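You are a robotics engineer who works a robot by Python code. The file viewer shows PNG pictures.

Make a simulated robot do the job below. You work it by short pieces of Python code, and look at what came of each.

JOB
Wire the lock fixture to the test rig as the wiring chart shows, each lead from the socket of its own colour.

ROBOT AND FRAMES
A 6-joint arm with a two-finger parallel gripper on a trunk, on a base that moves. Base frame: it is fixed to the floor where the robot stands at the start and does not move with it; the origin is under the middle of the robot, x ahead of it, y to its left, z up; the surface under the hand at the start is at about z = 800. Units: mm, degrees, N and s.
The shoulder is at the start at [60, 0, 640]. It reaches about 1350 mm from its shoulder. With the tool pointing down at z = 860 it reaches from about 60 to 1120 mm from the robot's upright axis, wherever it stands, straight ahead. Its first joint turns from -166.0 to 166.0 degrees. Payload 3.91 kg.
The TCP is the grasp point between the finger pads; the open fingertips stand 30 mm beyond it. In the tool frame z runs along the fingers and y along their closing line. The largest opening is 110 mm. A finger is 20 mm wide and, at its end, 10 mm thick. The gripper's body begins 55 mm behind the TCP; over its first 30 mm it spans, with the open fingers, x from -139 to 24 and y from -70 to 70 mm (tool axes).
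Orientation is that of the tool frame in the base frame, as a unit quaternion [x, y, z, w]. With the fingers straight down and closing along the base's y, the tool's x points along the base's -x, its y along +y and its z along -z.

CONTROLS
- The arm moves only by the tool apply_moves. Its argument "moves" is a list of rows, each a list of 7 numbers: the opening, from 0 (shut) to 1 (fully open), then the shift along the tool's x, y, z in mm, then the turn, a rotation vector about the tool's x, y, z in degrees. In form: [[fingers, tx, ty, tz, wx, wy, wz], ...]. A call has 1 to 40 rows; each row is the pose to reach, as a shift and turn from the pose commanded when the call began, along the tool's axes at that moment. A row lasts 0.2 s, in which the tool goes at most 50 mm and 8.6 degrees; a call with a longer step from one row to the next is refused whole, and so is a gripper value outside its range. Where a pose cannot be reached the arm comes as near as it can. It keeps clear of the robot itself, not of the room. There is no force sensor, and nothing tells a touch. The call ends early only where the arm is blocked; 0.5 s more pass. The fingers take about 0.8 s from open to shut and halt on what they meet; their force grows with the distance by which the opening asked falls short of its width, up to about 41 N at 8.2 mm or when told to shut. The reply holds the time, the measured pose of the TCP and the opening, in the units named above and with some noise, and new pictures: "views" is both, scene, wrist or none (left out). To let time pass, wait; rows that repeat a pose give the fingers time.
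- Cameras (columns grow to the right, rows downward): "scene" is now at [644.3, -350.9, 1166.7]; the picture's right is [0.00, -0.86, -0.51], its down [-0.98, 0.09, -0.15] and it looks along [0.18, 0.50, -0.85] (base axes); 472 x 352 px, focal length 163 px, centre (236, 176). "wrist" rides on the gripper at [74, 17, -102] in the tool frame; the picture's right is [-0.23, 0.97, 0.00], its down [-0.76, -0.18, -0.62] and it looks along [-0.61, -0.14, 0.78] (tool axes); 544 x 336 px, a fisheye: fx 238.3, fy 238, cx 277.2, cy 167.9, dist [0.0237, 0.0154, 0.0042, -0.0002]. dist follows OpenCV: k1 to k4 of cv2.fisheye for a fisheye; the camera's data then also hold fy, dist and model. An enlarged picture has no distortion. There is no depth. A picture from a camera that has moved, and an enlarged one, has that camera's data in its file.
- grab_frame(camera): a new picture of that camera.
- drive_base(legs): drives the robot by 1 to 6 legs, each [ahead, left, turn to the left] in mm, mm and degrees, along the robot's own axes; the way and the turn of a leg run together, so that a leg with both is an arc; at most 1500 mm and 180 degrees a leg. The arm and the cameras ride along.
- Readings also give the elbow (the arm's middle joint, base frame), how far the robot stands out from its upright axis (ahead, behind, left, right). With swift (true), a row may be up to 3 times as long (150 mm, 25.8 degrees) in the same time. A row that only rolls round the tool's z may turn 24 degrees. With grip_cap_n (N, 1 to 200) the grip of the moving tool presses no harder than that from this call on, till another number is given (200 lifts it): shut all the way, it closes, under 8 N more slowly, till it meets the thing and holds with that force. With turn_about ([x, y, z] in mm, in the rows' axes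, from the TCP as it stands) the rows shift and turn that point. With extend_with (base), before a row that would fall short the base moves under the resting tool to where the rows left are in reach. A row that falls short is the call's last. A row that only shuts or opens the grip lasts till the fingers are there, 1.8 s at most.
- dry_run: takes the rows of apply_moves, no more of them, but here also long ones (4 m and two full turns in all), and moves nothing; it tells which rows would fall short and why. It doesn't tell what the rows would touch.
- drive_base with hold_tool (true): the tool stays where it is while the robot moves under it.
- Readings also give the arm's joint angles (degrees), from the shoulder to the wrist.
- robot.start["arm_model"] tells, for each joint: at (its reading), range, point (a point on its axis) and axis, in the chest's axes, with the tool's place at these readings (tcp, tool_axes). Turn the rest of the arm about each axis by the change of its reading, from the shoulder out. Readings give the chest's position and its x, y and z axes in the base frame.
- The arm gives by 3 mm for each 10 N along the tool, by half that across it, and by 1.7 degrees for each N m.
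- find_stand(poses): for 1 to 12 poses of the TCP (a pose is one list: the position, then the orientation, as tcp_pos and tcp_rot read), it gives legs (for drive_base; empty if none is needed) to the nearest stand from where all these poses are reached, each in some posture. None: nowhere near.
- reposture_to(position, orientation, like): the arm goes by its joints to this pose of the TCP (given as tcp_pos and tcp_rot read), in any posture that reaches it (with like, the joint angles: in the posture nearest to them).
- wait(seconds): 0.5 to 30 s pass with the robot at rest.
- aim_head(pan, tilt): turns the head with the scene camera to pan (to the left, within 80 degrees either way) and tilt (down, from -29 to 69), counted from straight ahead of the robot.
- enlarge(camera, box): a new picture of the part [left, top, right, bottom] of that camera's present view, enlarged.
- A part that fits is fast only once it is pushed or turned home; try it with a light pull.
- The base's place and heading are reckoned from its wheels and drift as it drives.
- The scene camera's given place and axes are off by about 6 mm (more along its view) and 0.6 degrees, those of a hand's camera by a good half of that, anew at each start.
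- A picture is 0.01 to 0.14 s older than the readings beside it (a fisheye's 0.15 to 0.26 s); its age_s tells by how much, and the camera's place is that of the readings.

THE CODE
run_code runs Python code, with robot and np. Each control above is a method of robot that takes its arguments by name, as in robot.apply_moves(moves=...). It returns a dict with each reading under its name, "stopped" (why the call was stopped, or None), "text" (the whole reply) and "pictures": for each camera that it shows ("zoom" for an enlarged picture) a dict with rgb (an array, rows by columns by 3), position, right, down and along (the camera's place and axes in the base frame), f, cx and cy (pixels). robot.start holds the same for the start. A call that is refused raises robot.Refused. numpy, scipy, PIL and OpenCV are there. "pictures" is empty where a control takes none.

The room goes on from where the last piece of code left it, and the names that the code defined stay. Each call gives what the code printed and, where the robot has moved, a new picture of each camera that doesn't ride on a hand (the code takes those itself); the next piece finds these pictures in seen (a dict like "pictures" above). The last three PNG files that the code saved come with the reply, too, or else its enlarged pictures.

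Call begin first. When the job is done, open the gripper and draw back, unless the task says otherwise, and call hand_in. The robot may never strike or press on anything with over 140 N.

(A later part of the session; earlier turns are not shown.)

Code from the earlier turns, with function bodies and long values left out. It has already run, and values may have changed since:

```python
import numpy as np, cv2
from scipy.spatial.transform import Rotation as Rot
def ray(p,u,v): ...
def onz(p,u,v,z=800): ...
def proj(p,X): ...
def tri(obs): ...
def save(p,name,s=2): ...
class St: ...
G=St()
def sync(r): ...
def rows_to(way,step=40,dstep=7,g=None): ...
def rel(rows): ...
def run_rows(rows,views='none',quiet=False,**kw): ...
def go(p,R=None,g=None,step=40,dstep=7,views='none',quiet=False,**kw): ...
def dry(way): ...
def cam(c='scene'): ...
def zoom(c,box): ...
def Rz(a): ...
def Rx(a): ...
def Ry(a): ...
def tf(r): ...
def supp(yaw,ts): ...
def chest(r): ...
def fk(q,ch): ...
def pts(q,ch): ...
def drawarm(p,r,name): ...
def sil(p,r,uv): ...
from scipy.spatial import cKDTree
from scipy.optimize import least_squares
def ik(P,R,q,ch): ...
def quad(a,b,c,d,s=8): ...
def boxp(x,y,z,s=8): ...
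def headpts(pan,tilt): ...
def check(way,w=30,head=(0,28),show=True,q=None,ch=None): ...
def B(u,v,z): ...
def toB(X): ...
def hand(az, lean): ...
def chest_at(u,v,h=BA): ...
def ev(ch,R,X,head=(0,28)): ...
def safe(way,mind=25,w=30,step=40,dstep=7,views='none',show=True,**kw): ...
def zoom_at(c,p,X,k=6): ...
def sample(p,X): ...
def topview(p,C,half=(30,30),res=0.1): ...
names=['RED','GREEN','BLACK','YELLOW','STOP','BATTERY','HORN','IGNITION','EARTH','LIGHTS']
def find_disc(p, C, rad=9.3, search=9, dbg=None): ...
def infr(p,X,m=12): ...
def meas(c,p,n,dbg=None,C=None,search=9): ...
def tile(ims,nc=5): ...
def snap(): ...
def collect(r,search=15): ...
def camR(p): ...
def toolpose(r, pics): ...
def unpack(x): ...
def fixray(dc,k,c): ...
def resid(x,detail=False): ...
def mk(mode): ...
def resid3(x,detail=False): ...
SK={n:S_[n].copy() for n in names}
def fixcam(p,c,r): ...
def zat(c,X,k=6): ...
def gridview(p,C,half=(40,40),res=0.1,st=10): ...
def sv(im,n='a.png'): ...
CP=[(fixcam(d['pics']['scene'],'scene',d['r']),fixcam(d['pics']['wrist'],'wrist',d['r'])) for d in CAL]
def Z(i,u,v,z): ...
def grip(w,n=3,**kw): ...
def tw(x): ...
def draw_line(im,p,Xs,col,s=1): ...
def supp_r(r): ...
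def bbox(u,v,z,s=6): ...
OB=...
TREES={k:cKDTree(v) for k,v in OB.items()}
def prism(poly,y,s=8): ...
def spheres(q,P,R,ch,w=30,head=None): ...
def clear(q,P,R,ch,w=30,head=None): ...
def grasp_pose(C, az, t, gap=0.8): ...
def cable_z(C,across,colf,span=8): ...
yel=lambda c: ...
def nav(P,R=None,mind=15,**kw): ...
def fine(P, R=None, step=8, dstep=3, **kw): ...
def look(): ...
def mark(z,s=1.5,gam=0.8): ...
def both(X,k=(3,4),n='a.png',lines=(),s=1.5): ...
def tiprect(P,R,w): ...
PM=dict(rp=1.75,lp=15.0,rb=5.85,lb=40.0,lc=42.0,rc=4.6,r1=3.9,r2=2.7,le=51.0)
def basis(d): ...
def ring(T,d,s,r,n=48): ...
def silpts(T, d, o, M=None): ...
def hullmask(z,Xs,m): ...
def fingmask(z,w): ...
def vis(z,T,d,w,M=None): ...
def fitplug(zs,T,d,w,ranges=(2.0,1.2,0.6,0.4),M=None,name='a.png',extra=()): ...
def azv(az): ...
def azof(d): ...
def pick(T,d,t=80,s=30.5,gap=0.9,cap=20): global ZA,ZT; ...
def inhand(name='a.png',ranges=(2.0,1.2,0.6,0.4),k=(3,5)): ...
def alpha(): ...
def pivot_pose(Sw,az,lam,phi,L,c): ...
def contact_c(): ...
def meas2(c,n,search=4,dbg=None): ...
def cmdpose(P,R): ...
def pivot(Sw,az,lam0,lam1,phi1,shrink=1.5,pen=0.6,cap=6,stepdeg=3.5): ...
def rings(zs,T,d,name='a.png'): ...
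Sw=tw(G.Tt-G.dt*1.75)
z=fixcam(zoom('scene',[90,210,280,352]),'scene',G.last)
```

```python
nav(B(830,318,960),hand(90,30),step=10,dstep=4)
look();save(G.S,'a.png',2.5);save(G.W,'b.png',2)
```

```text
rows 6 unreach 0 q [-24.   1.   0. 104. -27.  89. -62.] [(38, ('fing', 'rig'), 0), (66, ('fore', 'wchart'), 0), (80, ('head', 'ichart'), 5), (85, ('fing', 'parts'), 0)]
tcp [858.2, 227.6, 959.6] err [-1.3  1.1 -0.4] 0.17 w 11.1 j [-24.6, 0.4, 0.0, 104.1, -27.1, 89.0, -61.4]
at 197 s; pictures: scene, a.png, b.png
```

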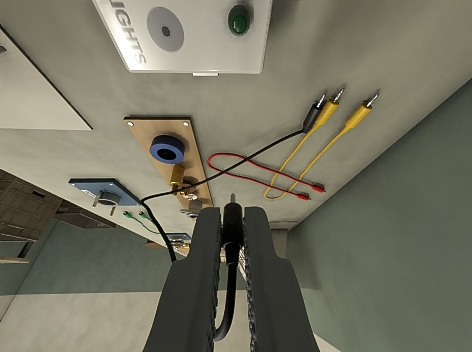

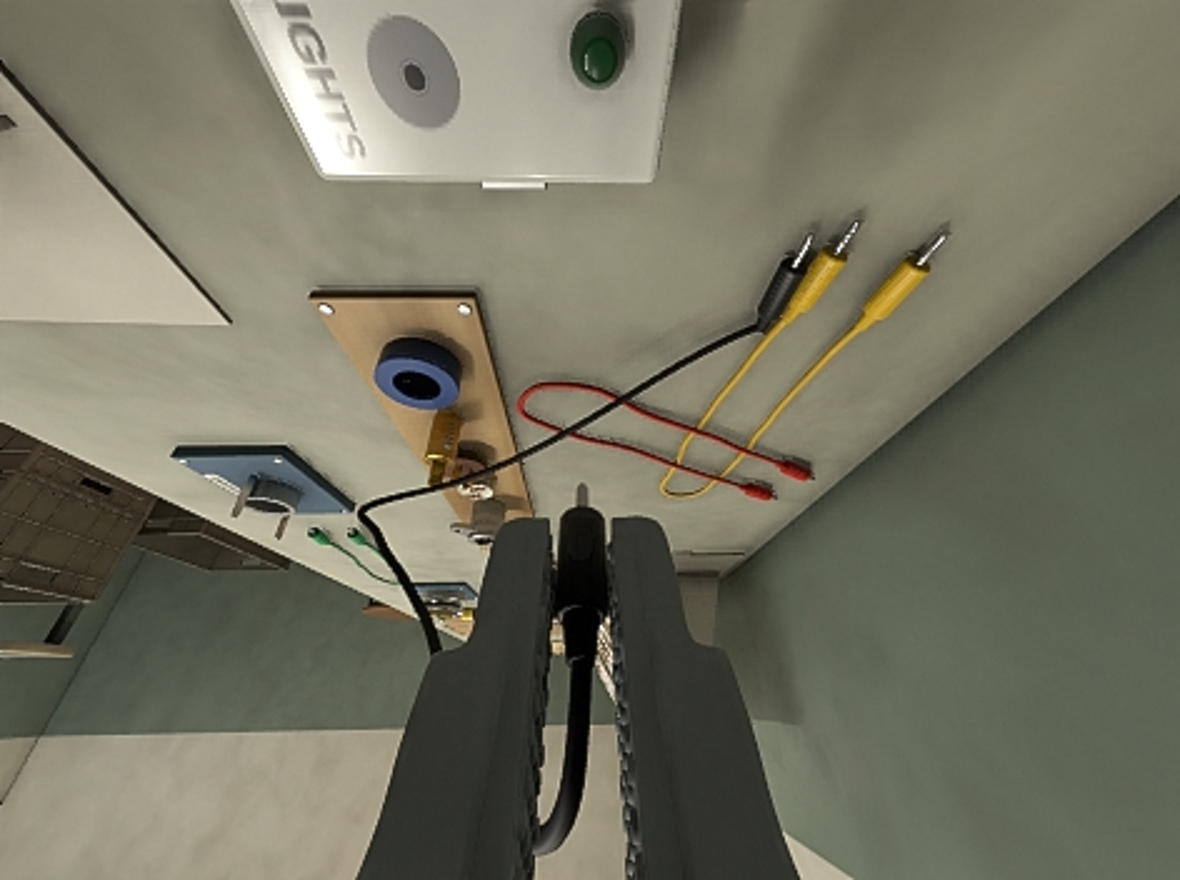

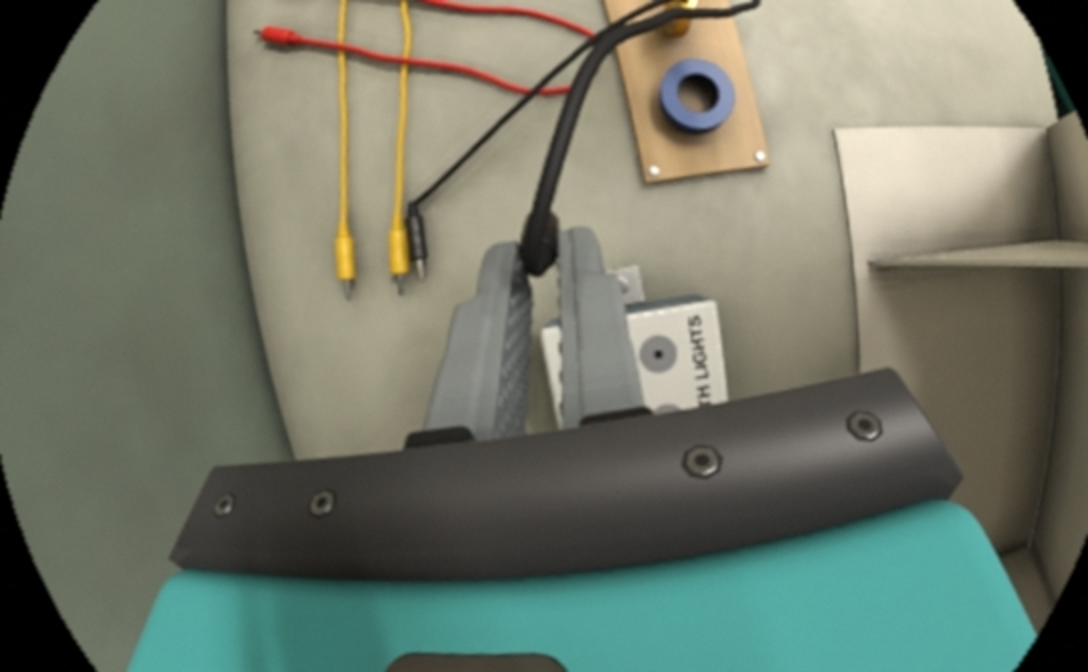

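```python
nav(B(830,330,1040),hand(90,15),step=12,dstep=4)
look();i1=G.S['rgb']
nav(B(810,480,1030),hand(90,10),step=15,dstep=4)
look();i2=G.S['rgb']
nav(B(800,620,990),hand(90,7),step=15,dstep=4)
look();i3=G.S['rgb']
sv(np.hstack([cv2.resize(i,None,fx=1.7,fy=1.7,interpolation=cv2.INTER_CUBIC) for i in (i1,i2)]),'a.png');save(G.S,'b.png',2.5);save(G.W,'c.png',2)
```

```text
rows 5 unreach 0 q [-21.  -2.   0.  96. -14.  91. -69.] [(90, ('head', 'ichart'), 0), (91, ('fore', 'wchart'), 0), (98, ('fing', 'rig'), 0), (101, ('upper', 'wchart'), 0)]
tcp [859.7, 238.4, 1040.2] err [-1.1 -0.   0.2] 0.4 w 11.1 j [-21.1, -1.8, 0.0, 95.9, -13.8, 91.3, -68.4]
rows 8 unreach 0 q [-33.   3.   0.  92.  -8.  91. -57.] [(93, ('upper', 'wchart'), 7), (122, ('head', 'ichart'), 1), (124, ('body', 'ichart'), 4), (124, ('fore', 'fchart'), 0)]
tcp [855.5, 389.9, 1030.4] err [-1.6  0.2  0.4] 0.36 w 11.1 j [-33.3, 2.4, 0.0, 92.1, -8.3, 90.9, -56.5]
rows 8 unreach 0 q [-42.  10.   0.  87.  -5.  88. -47.] [(73, ('upper', 'wchart'), 7), (81, ('fing', 'fix'), 7), (105, ('fore', 'wchart'), 7), (110, ('body', 'wchart'), 7)]
tcp [861.1, 529.6, 990.9] err [-1.2 -0.4  0.9] 0.23 w 11.1 j [-42.6, 9.4, 0.0, 87.6, -5.0, 87.6, -46.9]
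at 205 s; pictures: scene, a.png, b.png, c.png
```

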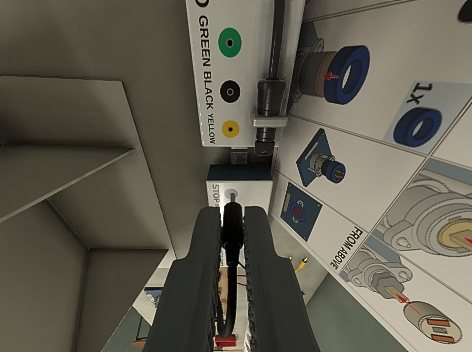

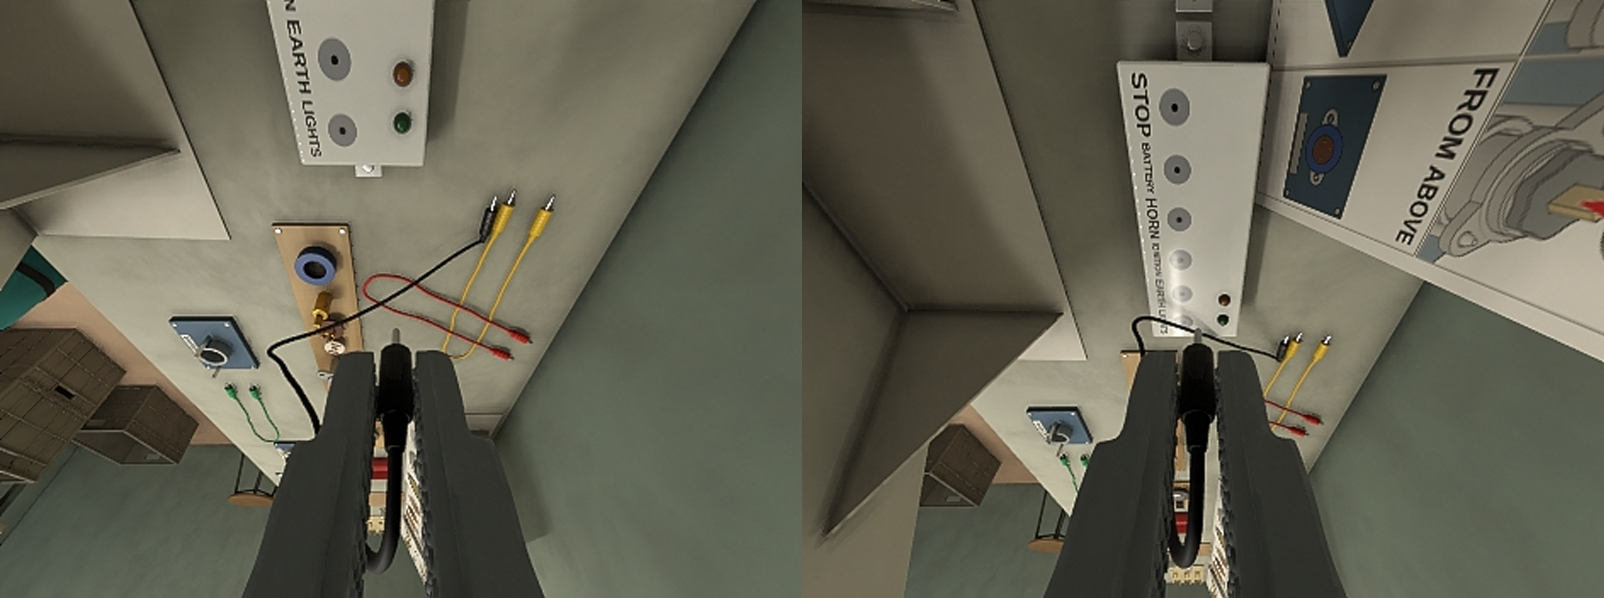

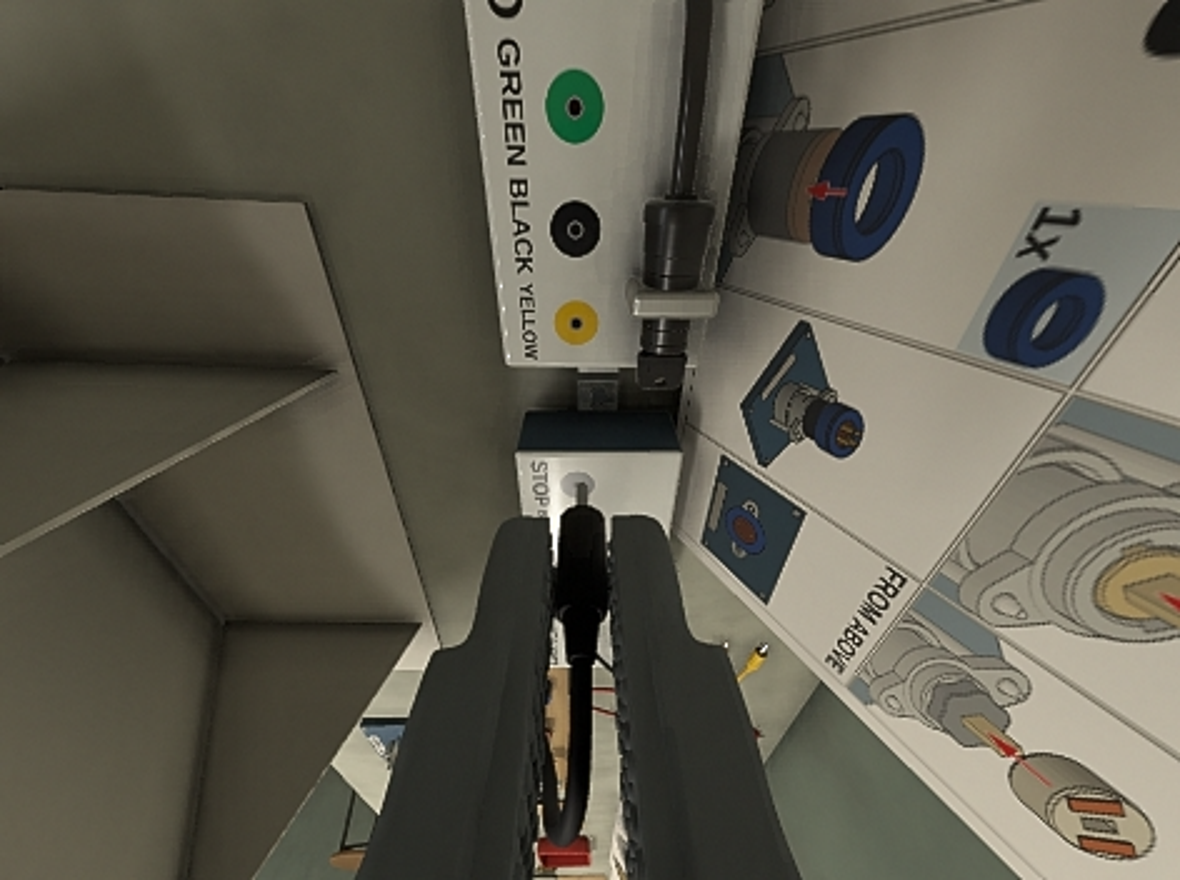

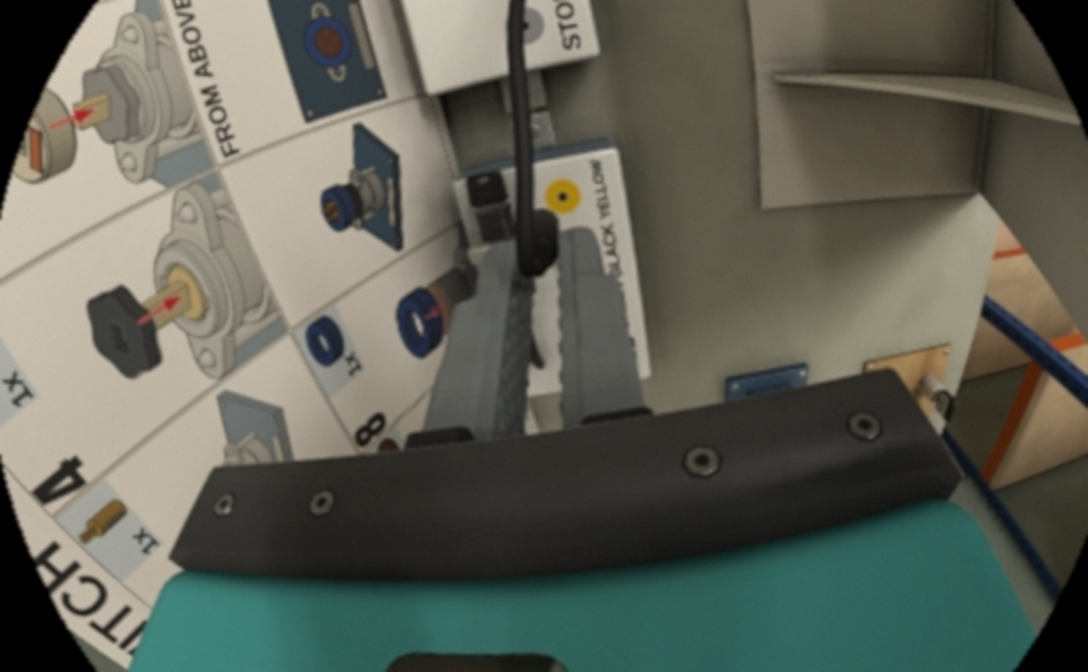

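```python
_sil0=silpts
def silpts(T,d,o,M=None):
    M=M or PM;X,N,part=_sil0(T,d,o,M);ex=[]
    k=(M['r1']-M['r2'])/(M['le']-M['lc']);Xr,Nr=ring(T,d,M['le'],M['r2'],36)
    for x,n in zip(Xr,Nr):
        n0=n-k*d;n1=-d;f0=n0@(o-x);f1=n1@(o-x)
        if f0*f1<0:
            m=n0*abs(f1)+n1*abs(f0);ex.append((x,m/np.linalg.norm(m)))
    if ex: X=np.vstack([X,[e[0] for e in ex]]);N=np.vstack([N,[e[1] for e in ex]]);part=np.r_[part,[2]*len(ex)]
    return X,N,part
G.off=np.zeros(3);USED=set()
def locate(near,nmax=4,dbgname=None,search=5):
    obs=[];dbg=[]
    for c in ('scene','wrist'):
        p=G.S if c=='scene' else G.W;fm=fingmask(p,G.last['grip_width']);cnt=0
        for n in sorted(names,key=lambda n:np.linalg.norm(SK[n]-SK[near])):
            C=SK[n]+G.off
            if n in USED or cnt>=nmax or not infr(p,C): continue
            u,v=proj(p,C).astype(int)
            if fm[v,u] or (c=='wrist' and v>235-0.09*(u-100)): continue
            uv=proj(p,C+np.array([[14,0,0],[-14,0,0],[0,14,0],[0,-14,0]]));ext=uv.max(0)-uv.min(0);H,W=p['rgb'].shape[:2]
            z=zat(c,C,max(1.2,min(6,W/ext[0],H/ext[1])));f=find_disc(z,C,rad=9.55,search=search,dbg=dbg)
            if f is None or f[2]<60 or abs(f[1]-9.55)>0.5: continue
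            obs.append((n,c,ray(z,*proj(z,f[0])),f));cnt+=1
    c0=SK[near]
    def rs(x):
        o_=[]
        for n,c,(o,d),f in obs:
            X=c0+x[:3]+Rot.from_rotvec(x[3:],degrees=True).apply(SK[n]-c0);wt=(1 if f[2]>110 else 0.4)
            o_.append(np.cross(X-o,d)/(0.03+0.0003*np.linalg.norm(X-o))*wt)
        return np.r_[np.concatenate(o_),x[:3]/3,x[3:]/0.15]
    f=least_squares(rs,np.r_[G.off,0,0,0],loss='soft_l1');sd=np.sqrt(np.diag(np.linalg.inv(f.jac.T@f.jac)))
    G.off=f.x[:3]
    print('locate',[(n,c[0],int(ff[2]),round(float(ff[1]),2)) for n,c,_,ff in obs],'off',toB(f.x[:3]).round(2),f.x[3:].round(2),'sd',sd[:3].round(2),'rms',np.sqrt(np.mean(f.fun[:-6]**2)).round(2))
    if dbgname: sv(tile(dbg),dbgname)
    return c0+f.x[:3]
G.Tt=np.array([3.5,0,59]);G.dt=np.array([-0.11,0,0.994])
inhand();rings(G.zs,tw(G.Tt),G.Rm.apply(G.dt),'b.png')
Xs=locate('BLACK',dbgname='c.png')
o8=CP[8][0];o1=CP[1][0]
print('bracket front-top',toB(tri([(G.S,632/2.5,303/2.5),(o1,185/2,270/2),(o8,605/2,300/2)])[0]))
print([toB(onz(G.S,u/2.5,v/2.5,zz)).round(1) for u,v,zz in [(644,230,862),(712,230,862),(627,290,846),(633,305,872),(718,305,872),(638,370,862)]])
```

```text
fit n 87 med 0.069 bias -0.06
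tip in tool [ 3.370e+00 -1.000e-02  5.928e+01] dir [-0.121 -0.005  0.993] alpha 7.0 w 11.1 tip bench [798.8 609.1 931. ]
locate [('BLACK', 's', 120, 9.6), ('GREEN', 's', 120, 9.6), ('YELLOW', 's', 120, 9.6), ('STOP', 's', 105, 9.6), ('YELLOW', 'w', 120, 9.55), ('STOP', 'w', 74, 9.57)] off [-0.09  0.39 -0.06] [-0.01  0.   -0.12] sd [0.05 0.09 0.36] rms 0.75
bracket front-top [816.600185   641.32702738 867.42786072]
[array([820.4, 665.2, 862. ]), array([844.1, 665.3, 862. ]), array([817.2, 640.9, 846. ]), array([817. , 642.3, 872. ]), array([847.7, 642.3, 872. ]), array([822. , 612.3, 862. ])]
at 206 s; pictures: scene, a.png, b.png, c.png
```

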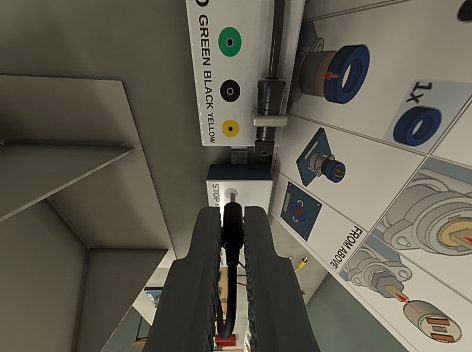

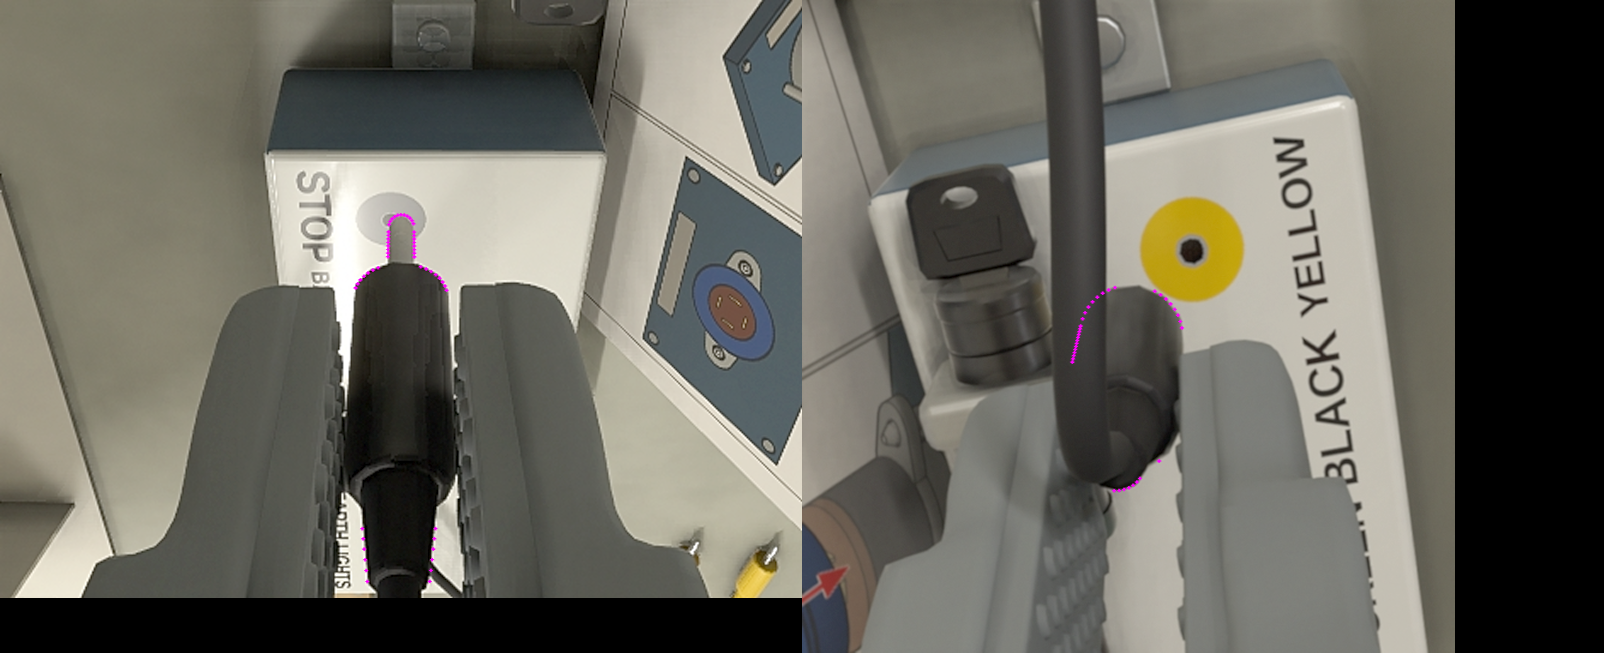

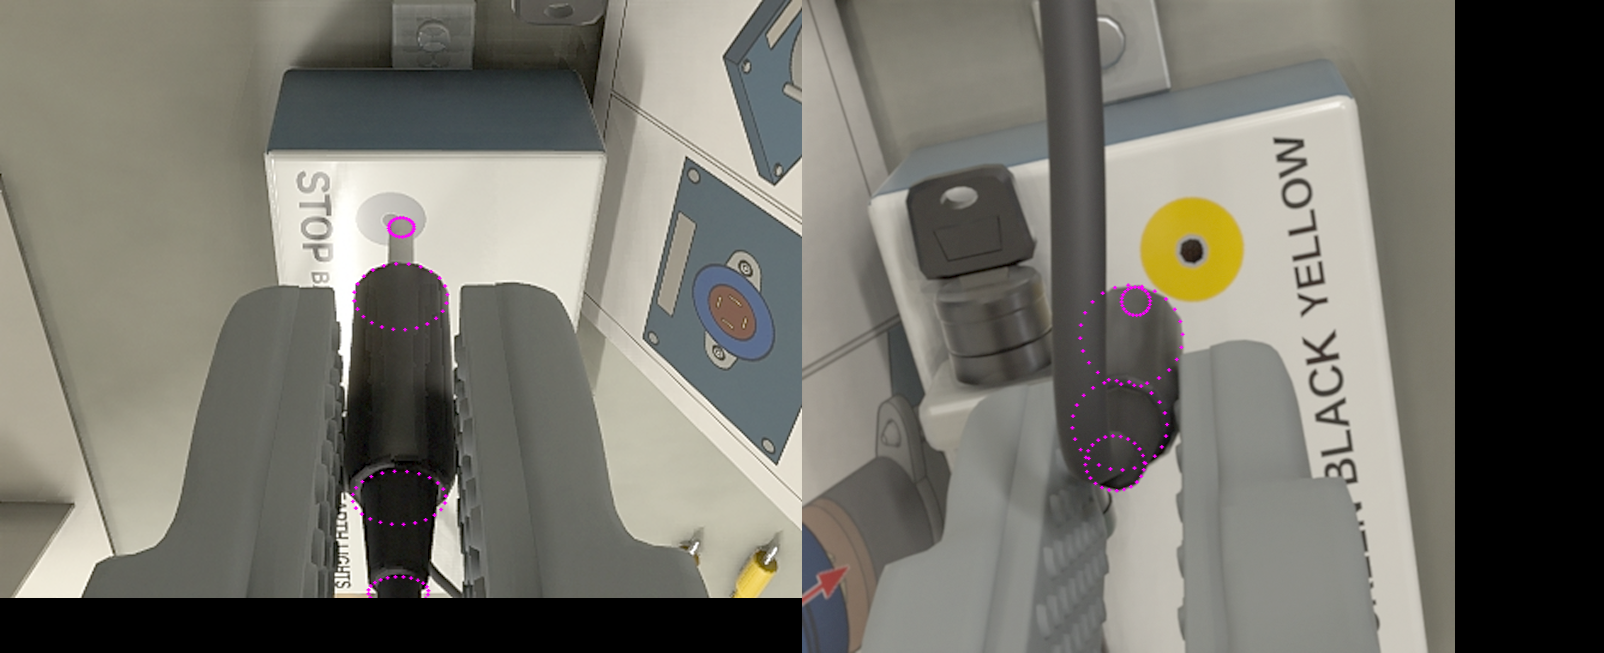

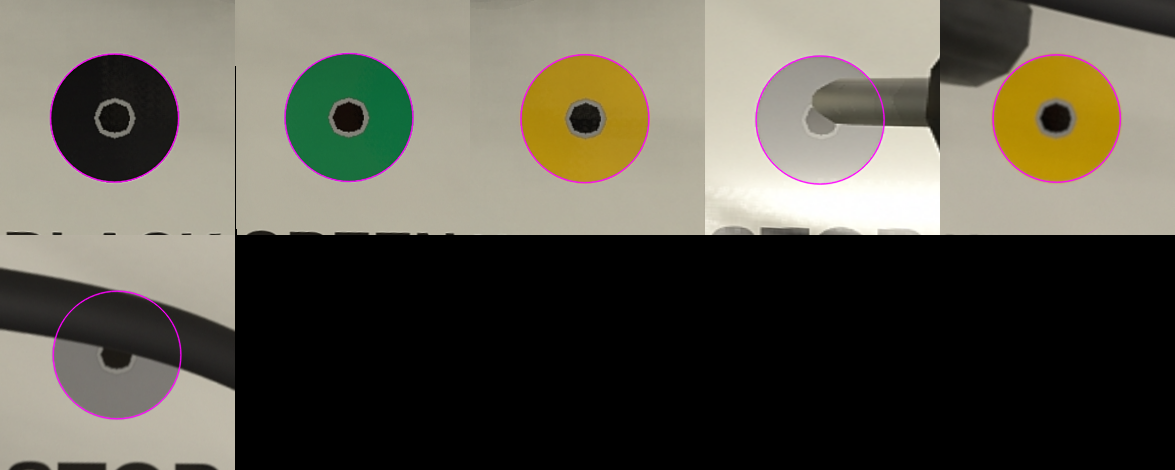

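```python
OB['fix']=np.vstack([bbox([762,853],[605,757],[802,846]),bbox([820,846],[608,678],[846,875],4),bbox([817,848],[636,646],[846,877],4),bbox([828,838],[678,735],[846,867],4)])
TREES['fix']=cKDTree(OB['fix'])
def upright(az):
    R=hand(az,alpha());d=R.apply(G.dt);ax=np.cross(d,[0,0,-1.]);return Rot.from_rotvec(ax)*R
def plug_pose(X,az,h):
    R=upright(az);return np.array(X)+[0,0,h]-R.apply(G.Tt),R
def status(n,name='a.png',refit=True,k=6):
    if refit: inhand(name=None,ranges=(1.2,0.6,0.4))
    else: look()
    Xs=locate(n);T=tw(G.Tt);d=G.Rm.apply(G.dt)
    print(n,'tip-socket (u,v,z)',toB(T-Xs).round(2),'tilt',np.degrees(toB(d)[:2]).round(2))
    zs=[zat('scene',Xs+[0,0,8],k*0.8),zat('wrist',Xs+[0,0,10],k)];ims=[]
    for z in zs:
        sc=1.7 if z['c']=='scene' else 1.1;im=mark(z,sc,0.75)
        for u in proj(z,vis(z,T,d,G.last['grip_width'])[0][::2])*sc-0.5: cv2.circle(im,(int(u[0]*16),int(u[1]*16)),16,(255,0,255),-1,cv2.LINE_AA,4)
        for u in proj(z,ring(Xs,np.array([0,0,1.]),0,9.55,24)[0])*sc-0.5: cv2.circle(im,(int(u[0]*16),int(u[1]*16)),20,(0,255,255),-1,cv2.LINE_AA,4)
        ims.append(im)
    sv(tile(ims,2),name);return Xs
grip(0,3,grip_cap_n=200)
P,R=plug_pose(SK['BLACK'],90,45);nav(P,R,step=10)
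P,R=plug_pose(SK['BLACK'],90,8);nav(P,R,step=8,mind=4)
Xs=status('BLACK')
```

```text
grip 10.8 None
rows 4 unreach 0 q [-46.  13.   0.  87.  -5.  85. -44.] [(46, ('fing', 'fix'), 3), (62, ('upper', 'wchart'), 3), (77, ('fore', 'wchart'), 3), (99, ('body', 'ichart'), 3)]
tcp [863.6, 582.7, 948.7] err [-1.2 -1.1 -0.8] 0.28 w 10.8 j [-45.9, 13.1, 0.0, 86.9, -4.8, 84.8, -43.5]
rows 2 unreach 0 q [-46.  14.   0.  90.  -5.  81. -43.] [(15, ('fing', 'fix'), 1), (55, ('fore', 'wchart'), 1), (60, ('upper', 'wchart'), 1), (71, ('head', 'fix'), 1)]
tcp [863.2, 584.7, 912.3] err [-1.6  0.9 -0.2] 0.23 w 10.8 j [-45.9, 13.6, 0.0, 90.1, -4.8, 81.1, -43.1]
fit n 75 med 0.048 bias -0.06
tip in tool [3.910e+00 2.000e-02 5.969e+01] dir [-0.105 -0.004  0.994] alpha 6.0 w 10.8 tip bench [794.8 663.5 853.4]
locate [('BLACK', 's', 109, 9.55), ('GREEN', 's', 120, 9.54), ('RED', 's', 120, 9.54), ('STOP', 's', 69, 9.52), ('YELLOW', 'w', 91, 9.53)] off [ 0.16  0.91 -0.59] [ 0.04 -0.   -0.05] sd [0.06 0.06 0.18] rms 0.18
BLACK tip-socket (u,v,z) [-1.79 -0.64  7.88] tilt [ 0.1 -0.8]
at 211 s; pictures: scene, a.png
```

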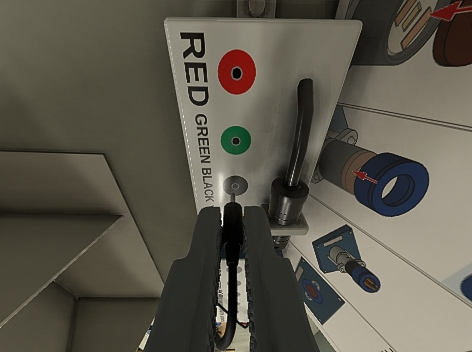

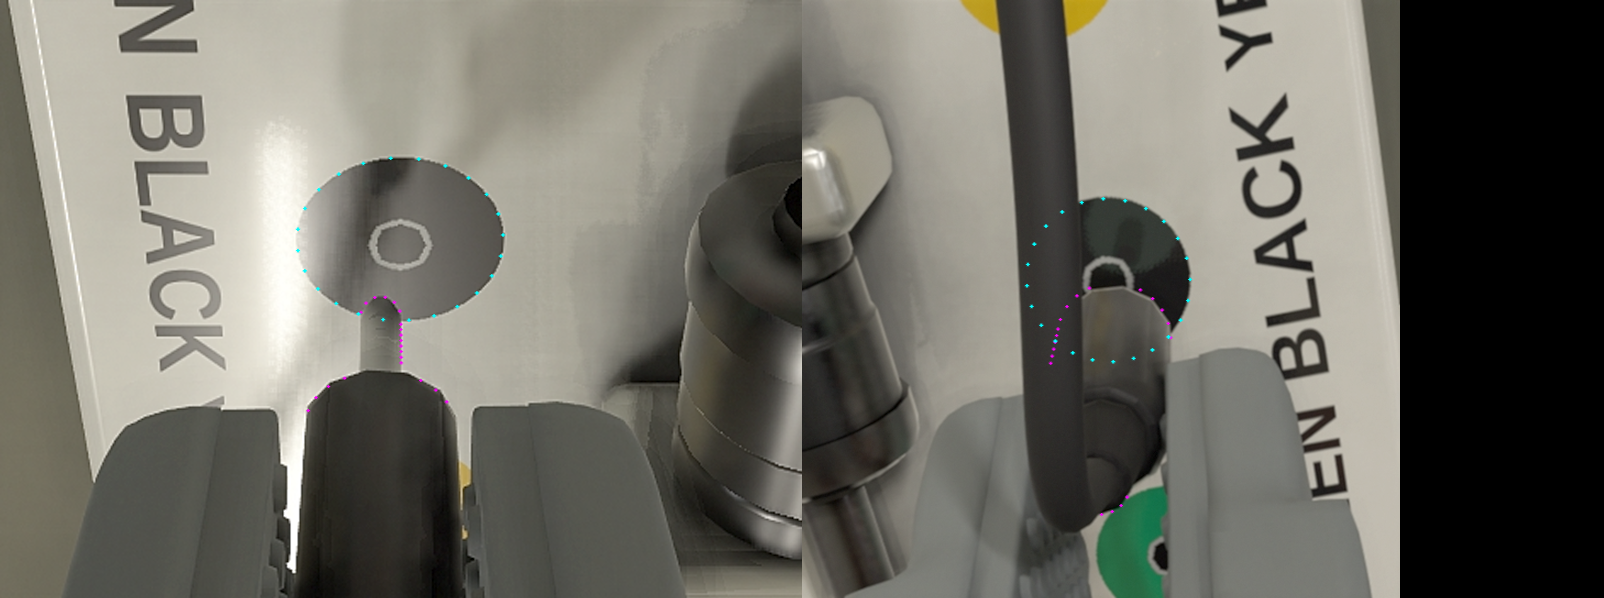

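```python
def aim(Xs,h,az=None,step=3):
    if az is None:
        R=G.Rm
    else: R=upright(az)
    fine(np.array(Xs)+[0,0,h]-R.apply(G.Tt),R,step=step)
aim(Xs,2,90)
Xs=status('BLACK')
```

```text
tcp [864.9, 584.3, 906.6] err [-1.8  0.9 -0.2] 0.16 w 10.8 j [-45.6, 13.6, 0.0, 90.7, -4.2, 80.1, -43.1]
fit n 75 med 0.057 bias -0.06
tip in tool [4.02e+00 2.00e-02 5.98e+01] dir [-0.103 -0.004  0.995] alpha 5.9 w 10.8 tip bench [796.3 663.9 847.7]
locate [('BLACK', 's', 84, 9.7), ('GREEN', 's', 120, 9.69), ('RED', 's', 120, 9.7), ('STOP', 's', 71, 9.65), ('YELLOW', 'w', 90, 9.62)] off [-0.2   1.12  0.33] [ 0.06 -0.01 -0.05] sd [0.06 0.06 0.16] rms 0.14
BLACK tip-socket (u,v,z) [ 0.04 -0.47  1.21] tilt [-0.1  -0.14]
at 212 s; pictures: scene, a.png
```

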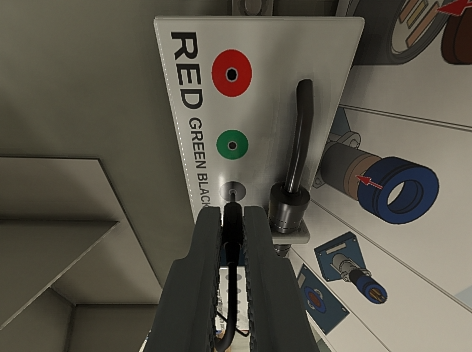

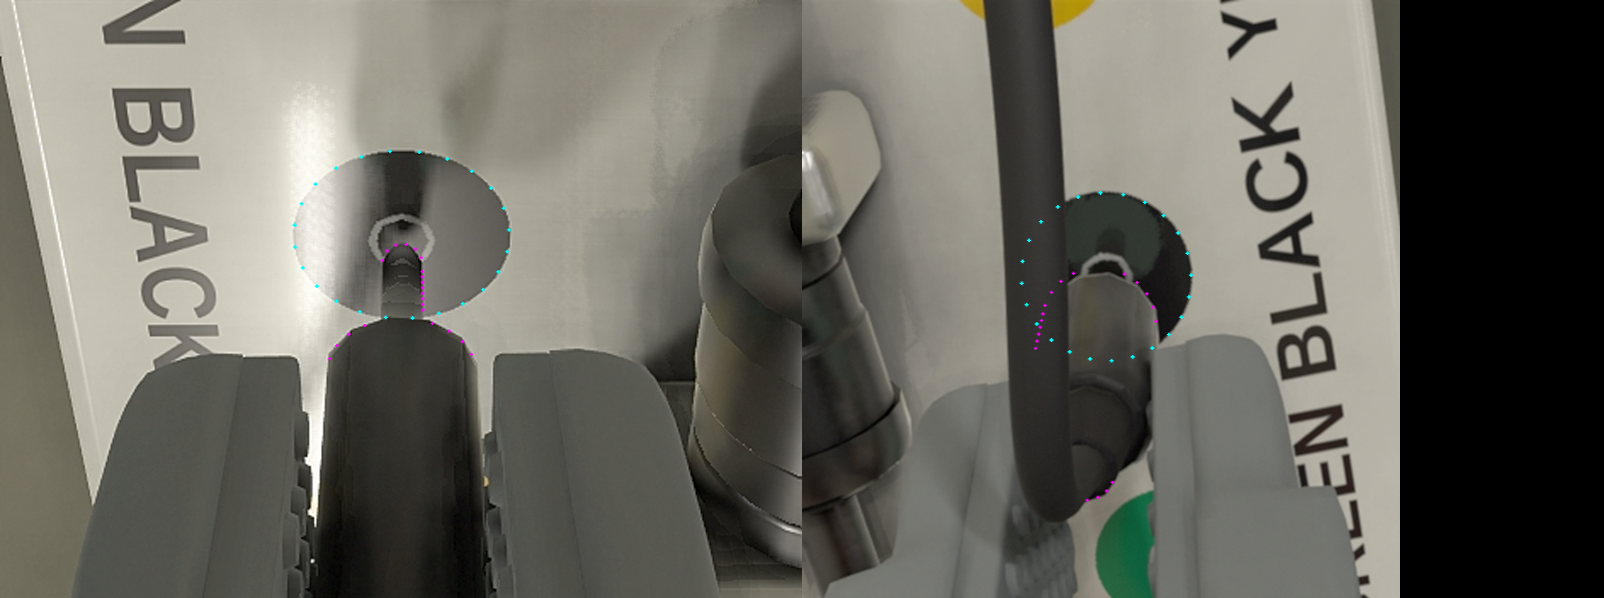

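```python
P=Xs-G.Rm.apply(G.Tt)
run_rows(rows_to([cmdpose(P+[0,0,1],G.Rm),cmdpose(P+[0,0,-6],G.Rm)],1.5))
Xs=status('BLACK')
```

```text
tcp [864.8, 583.4, 901.2] err [-1.9 -0.5  1.6] 0.2 w 10.8 j [-45.7, 13.8, 0.0, 91.1, -4.4, 79.6, -42.9]
fit n 79 med 0.058 bias -0.02
tip in tool [3.790e+00 3.000e-02 5.948e+01] dir [-0.109 -0.004  0.994] alpha 6.3 w 10.8 tip bench [796.5 663.3 842. ]
locate [('BLACK', 's', 79, 9.6), ('GREEN', 's', 120, 9.58), ('RED', 's', 120, 9.58), ('STOP', 's', 71, 9.54), ('YELLOW', 'w', 93, 9.56)] off [0.13 0.19 0.16] [ 0.07 -0.01  0.02] sd [0.06 0.06 0.15] rms 0.19
BLACK tip-socket (u,v,z) [-0.04 -0.2  -4.27] tilt [ 0.11 -0.07]
at 214 s; pictures: scene, a.png
```

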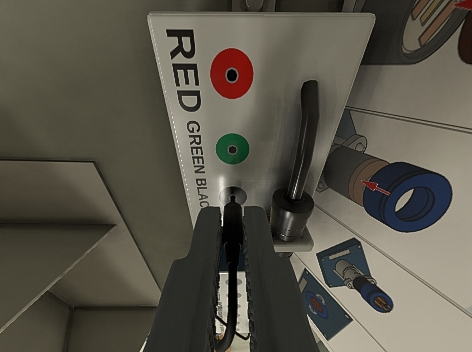

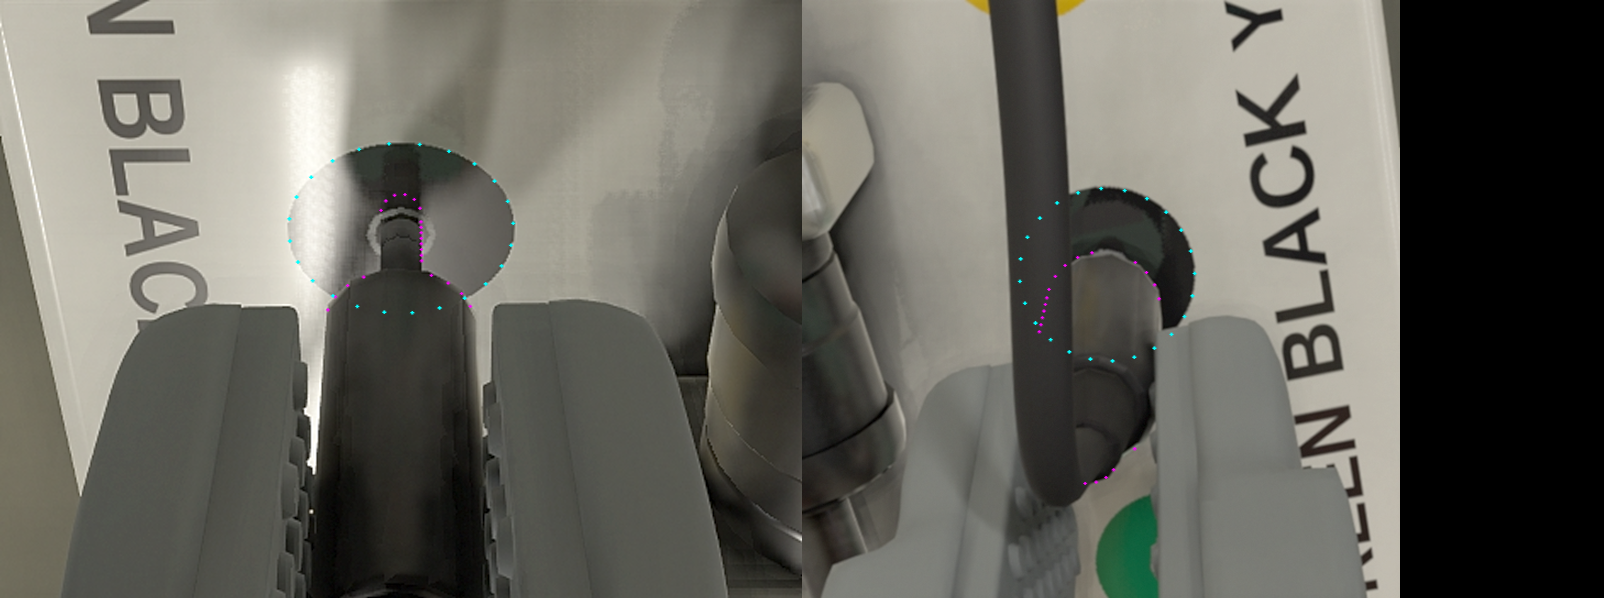

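```python
def push(n,dz,name='a.png'):
    go(G.pos+[0,0,-dz],step=1.5);return status(n,name)
Xs=push('BLACK',9,'a.png')
Xs=push('BLACK',4,'b.png')
Xs=push('BLACK',2,'c.png')
```

```text
tcp [865.0, 583.7, 895.2] err [-1.7 -0.2  4.6] 0.57 w 10.8 j [-45.8, 14.1, 0.0, 91.5, -4.5, 79.3, -42.7]
fit n 63 med 0.08 bias -0.02
tip in tool [3.620e+00 3.000e-02 5.963e+01] dir [-0.111 -0.004  0.994] alpha 6.4 w 10.8 tip bench [796.5 663.3 836.1]
locate [('BLACK', 's', 68, 9.65), ('GREEN', 's', 120, 9.62), ('RED', 's', 120, 9.6), ('STOP', 's', 72, 9.64), ('YELLOW', 'w', 94, 9.59)] off [0.14 0.1  0.41] [-0.02  0.   -0.13] sd [0.06 0.06 0.14] rms 0.17
BLACK tip-socket (u,v,z) [ -0.04  -0.08 -10.43] tilt [-0.05 -0.31]
tcp [864.7, 583.8, 891.1] err [-2.  -0.1  4.5] 0.57 w 10.8 j [-45.8, 14.2, 0.0, 91.8, -4.5, 78.8, -42.7]
fit n 65 med 0.07 bias -0.02
tip in tool [ 3.81 -0.09 59.62] dir [-0.106 -0.006  0.994] alpha 6.1 w 10.8 tip bench [796.4 663.1 832.3]
locate [('GREEN', 's', 120, 9.62), ('RED', 's', 120, 9.61), ('STOP', 's', 71, 9.64), ('BATTERY', 's', 62, 9.64), ('YELLOW', 'w', 95, 9.59)] off [-0.11 -0.02  0.67] [-0.02  0.   -0.06] sd [0.05 0.06 0.14] rms 0.18
BLACK tip-socket (u,v,z) [  0.13  -0.12 -14.5 ] tilt [ 0.15 -0.35]
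tcp [864.7, 583.7, 891.1] err [-2.  -0.2  6.5] 0.45 w 10.8 j [-45.7, 14.2, 0.0, 91.8, -4.5, 78.8, -42.7]
fit n 70 med 0.064 bias -0.04
tip in tool [ 3.7  -0.07 59.98] dir [-0.104 -0.005  0.995] alpha 6.0 w 10.8 tip bench [796.4 663.2 831.9]
locate [('GREEN', 's', 120, 9.6), ('RED', 's', 120, 9.58), ('STOP', 's', 72, 9.6), ('BATTERY', 's', 62, 9.6), ('YELLOW', 'w', 95, 9.58)] off [-0.11 -0.03  0.67] [-0.    0.   -0.05] sd [0.05 0.06 0.14] rms 0.18
BLACK tip-socket (u,v,z) [  0.11  -0.04 -14.88] tilt [ 0.09 -0.47]
at 219 s; pictures: scene, a.png, b.png, c.png
```

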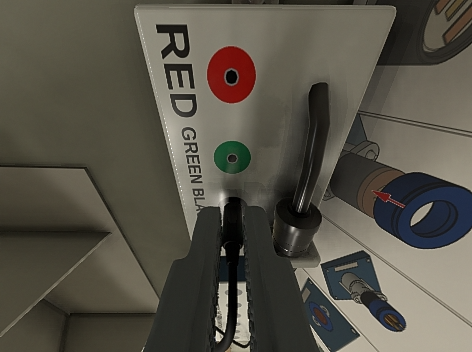

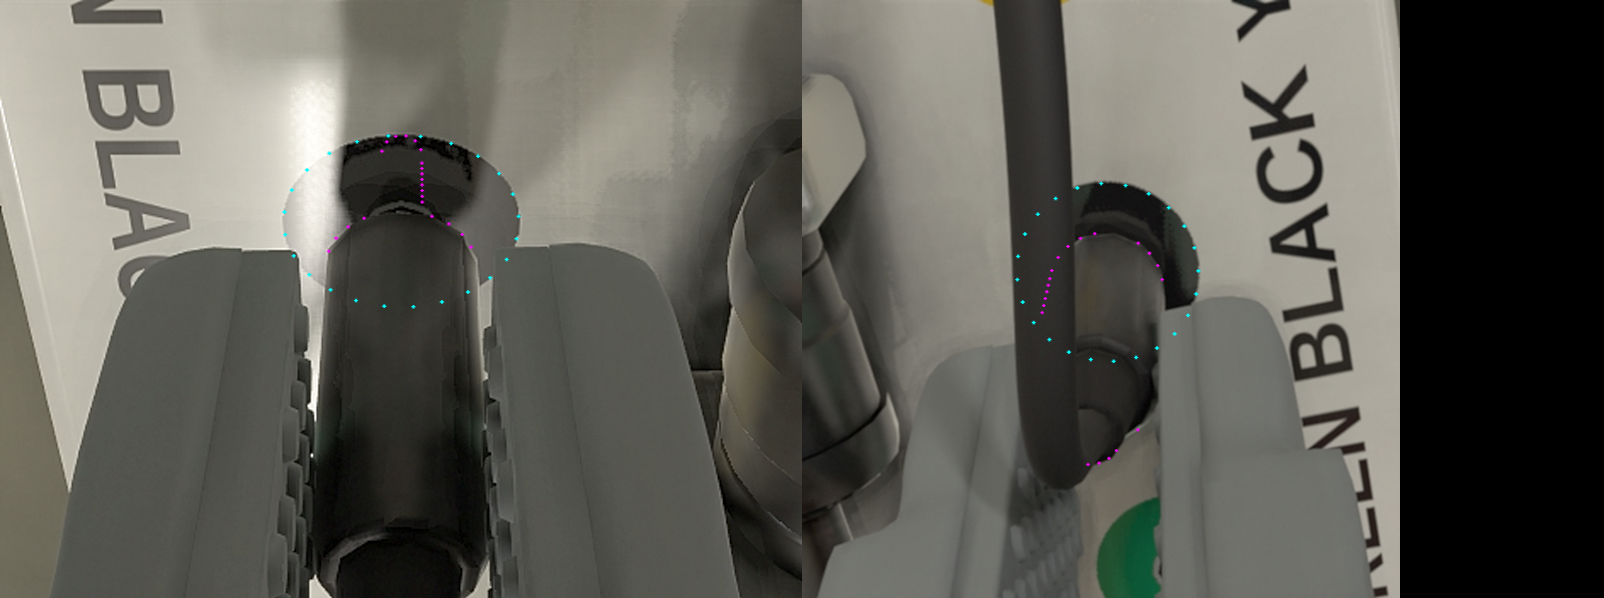

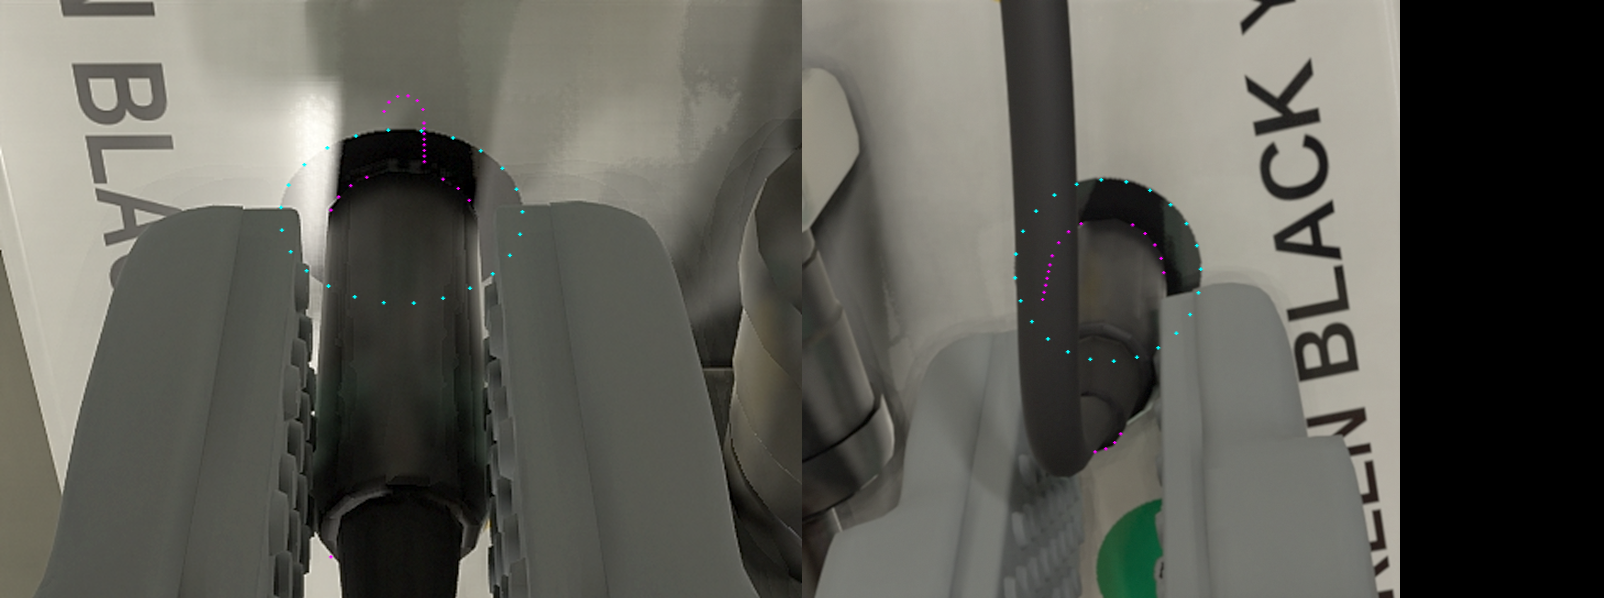

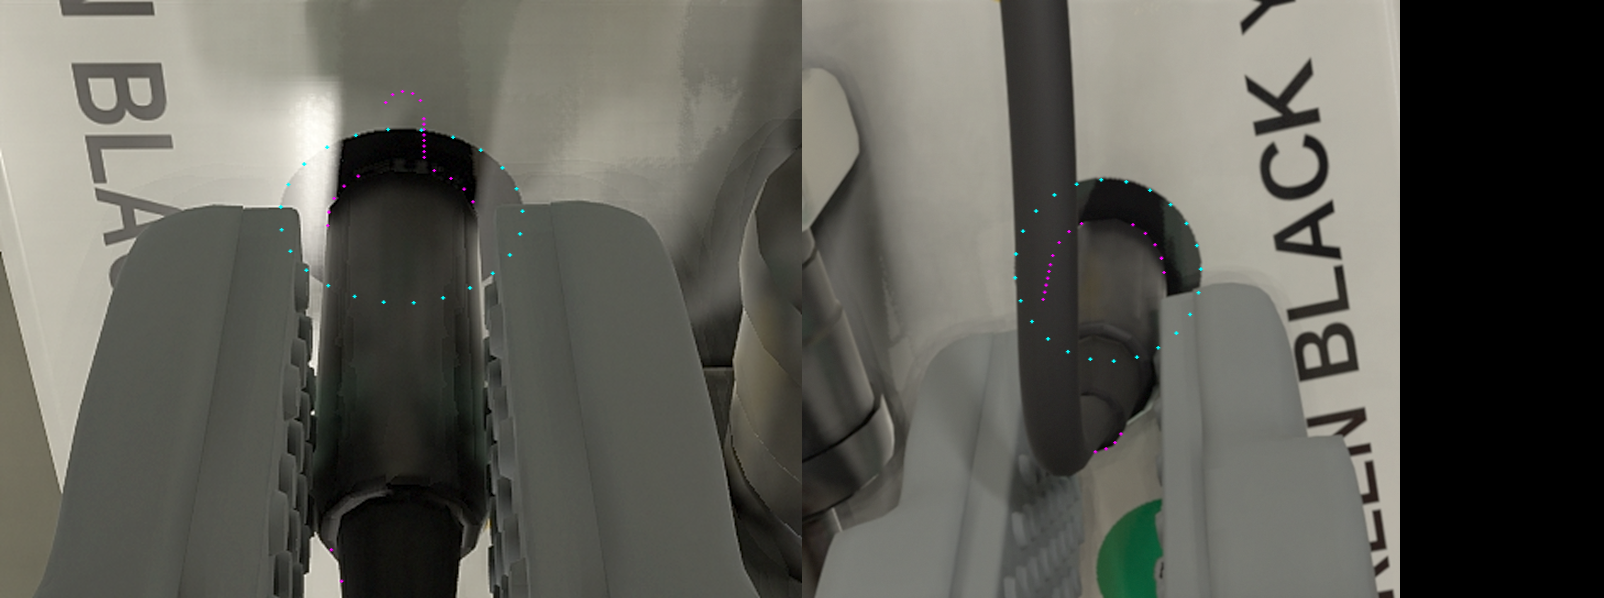

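```python
Xs=push('BLACK',3,'a.png')
go(G.pos+[0,0,10.8],step=2);Xs=status('BLACK','b.png')
```

```text
tcp [864.6, 583.6, 891.1] err [-2.1 -0.3  9.5] 0.45 w 10.8 j [-45.7, 14.2, 0.0, 91.8, -4.5, 78.7, -42.7]
fit n 67 med 0.055 bias -0.02
tip in tool [ 3.660e+00 -4.000e-02  6.004e+01] dir [-0.104 -0.004  0.995] alpha 6.0 w 10.8 tip bench [796.3 663.1 831.9]
locate [('GREEN', 's', 120, 9.6), ('RED', 's', 120, 9.58), ('STOP', 's', 73, 9.65), ('BATTERY', 's', 63, 9.66), ('YELLOW', 'w', 94, 9.58)] off [-0.18 -0.14  0.73] [-0.1   0.01 -0.05] sd [0.05 0.06 0.14] rms 0.16
BLACK tip-socket (u,v,z) [  0.06  -0.05 -14.95] tilt [-0.02 -0.7 ]
tcp [864.8, 583.4, 891.2] err [-1.9 -0.5 -1.2] 0.16 w 10.8 j [-45.6, 14.0, 0.0, 92.0, -4.2, 78.6, -42.9]
fit n 70 med 0.064 bias -0.02
tip in tool [ 3.85 -0.14 59.87] dir [-0.102 -0.007  0.995] alpha 5.9 w 10.8 tip bench [796.4 663.2 832.1]
locate [('GREEN', 's', 120, 9.6), ('RED', 's', 120, 9.6), ('STOP', 's', 72, 9.55), ('BATTERY', 's', 61, 9.54), ('YELLOW', 'w', 93, 9.56)] off [-0.18  0.    0.68] [ 0.09 -0.01  0.09] sd [0.05 0.06 0.15] rms 0.21
BLACK tip-socket (u,v,z) [  0.2   -0.09 -14.73] tilt [ 0.07 -0.15]
at 221 s; pictures: scene, a.png, b.png
```

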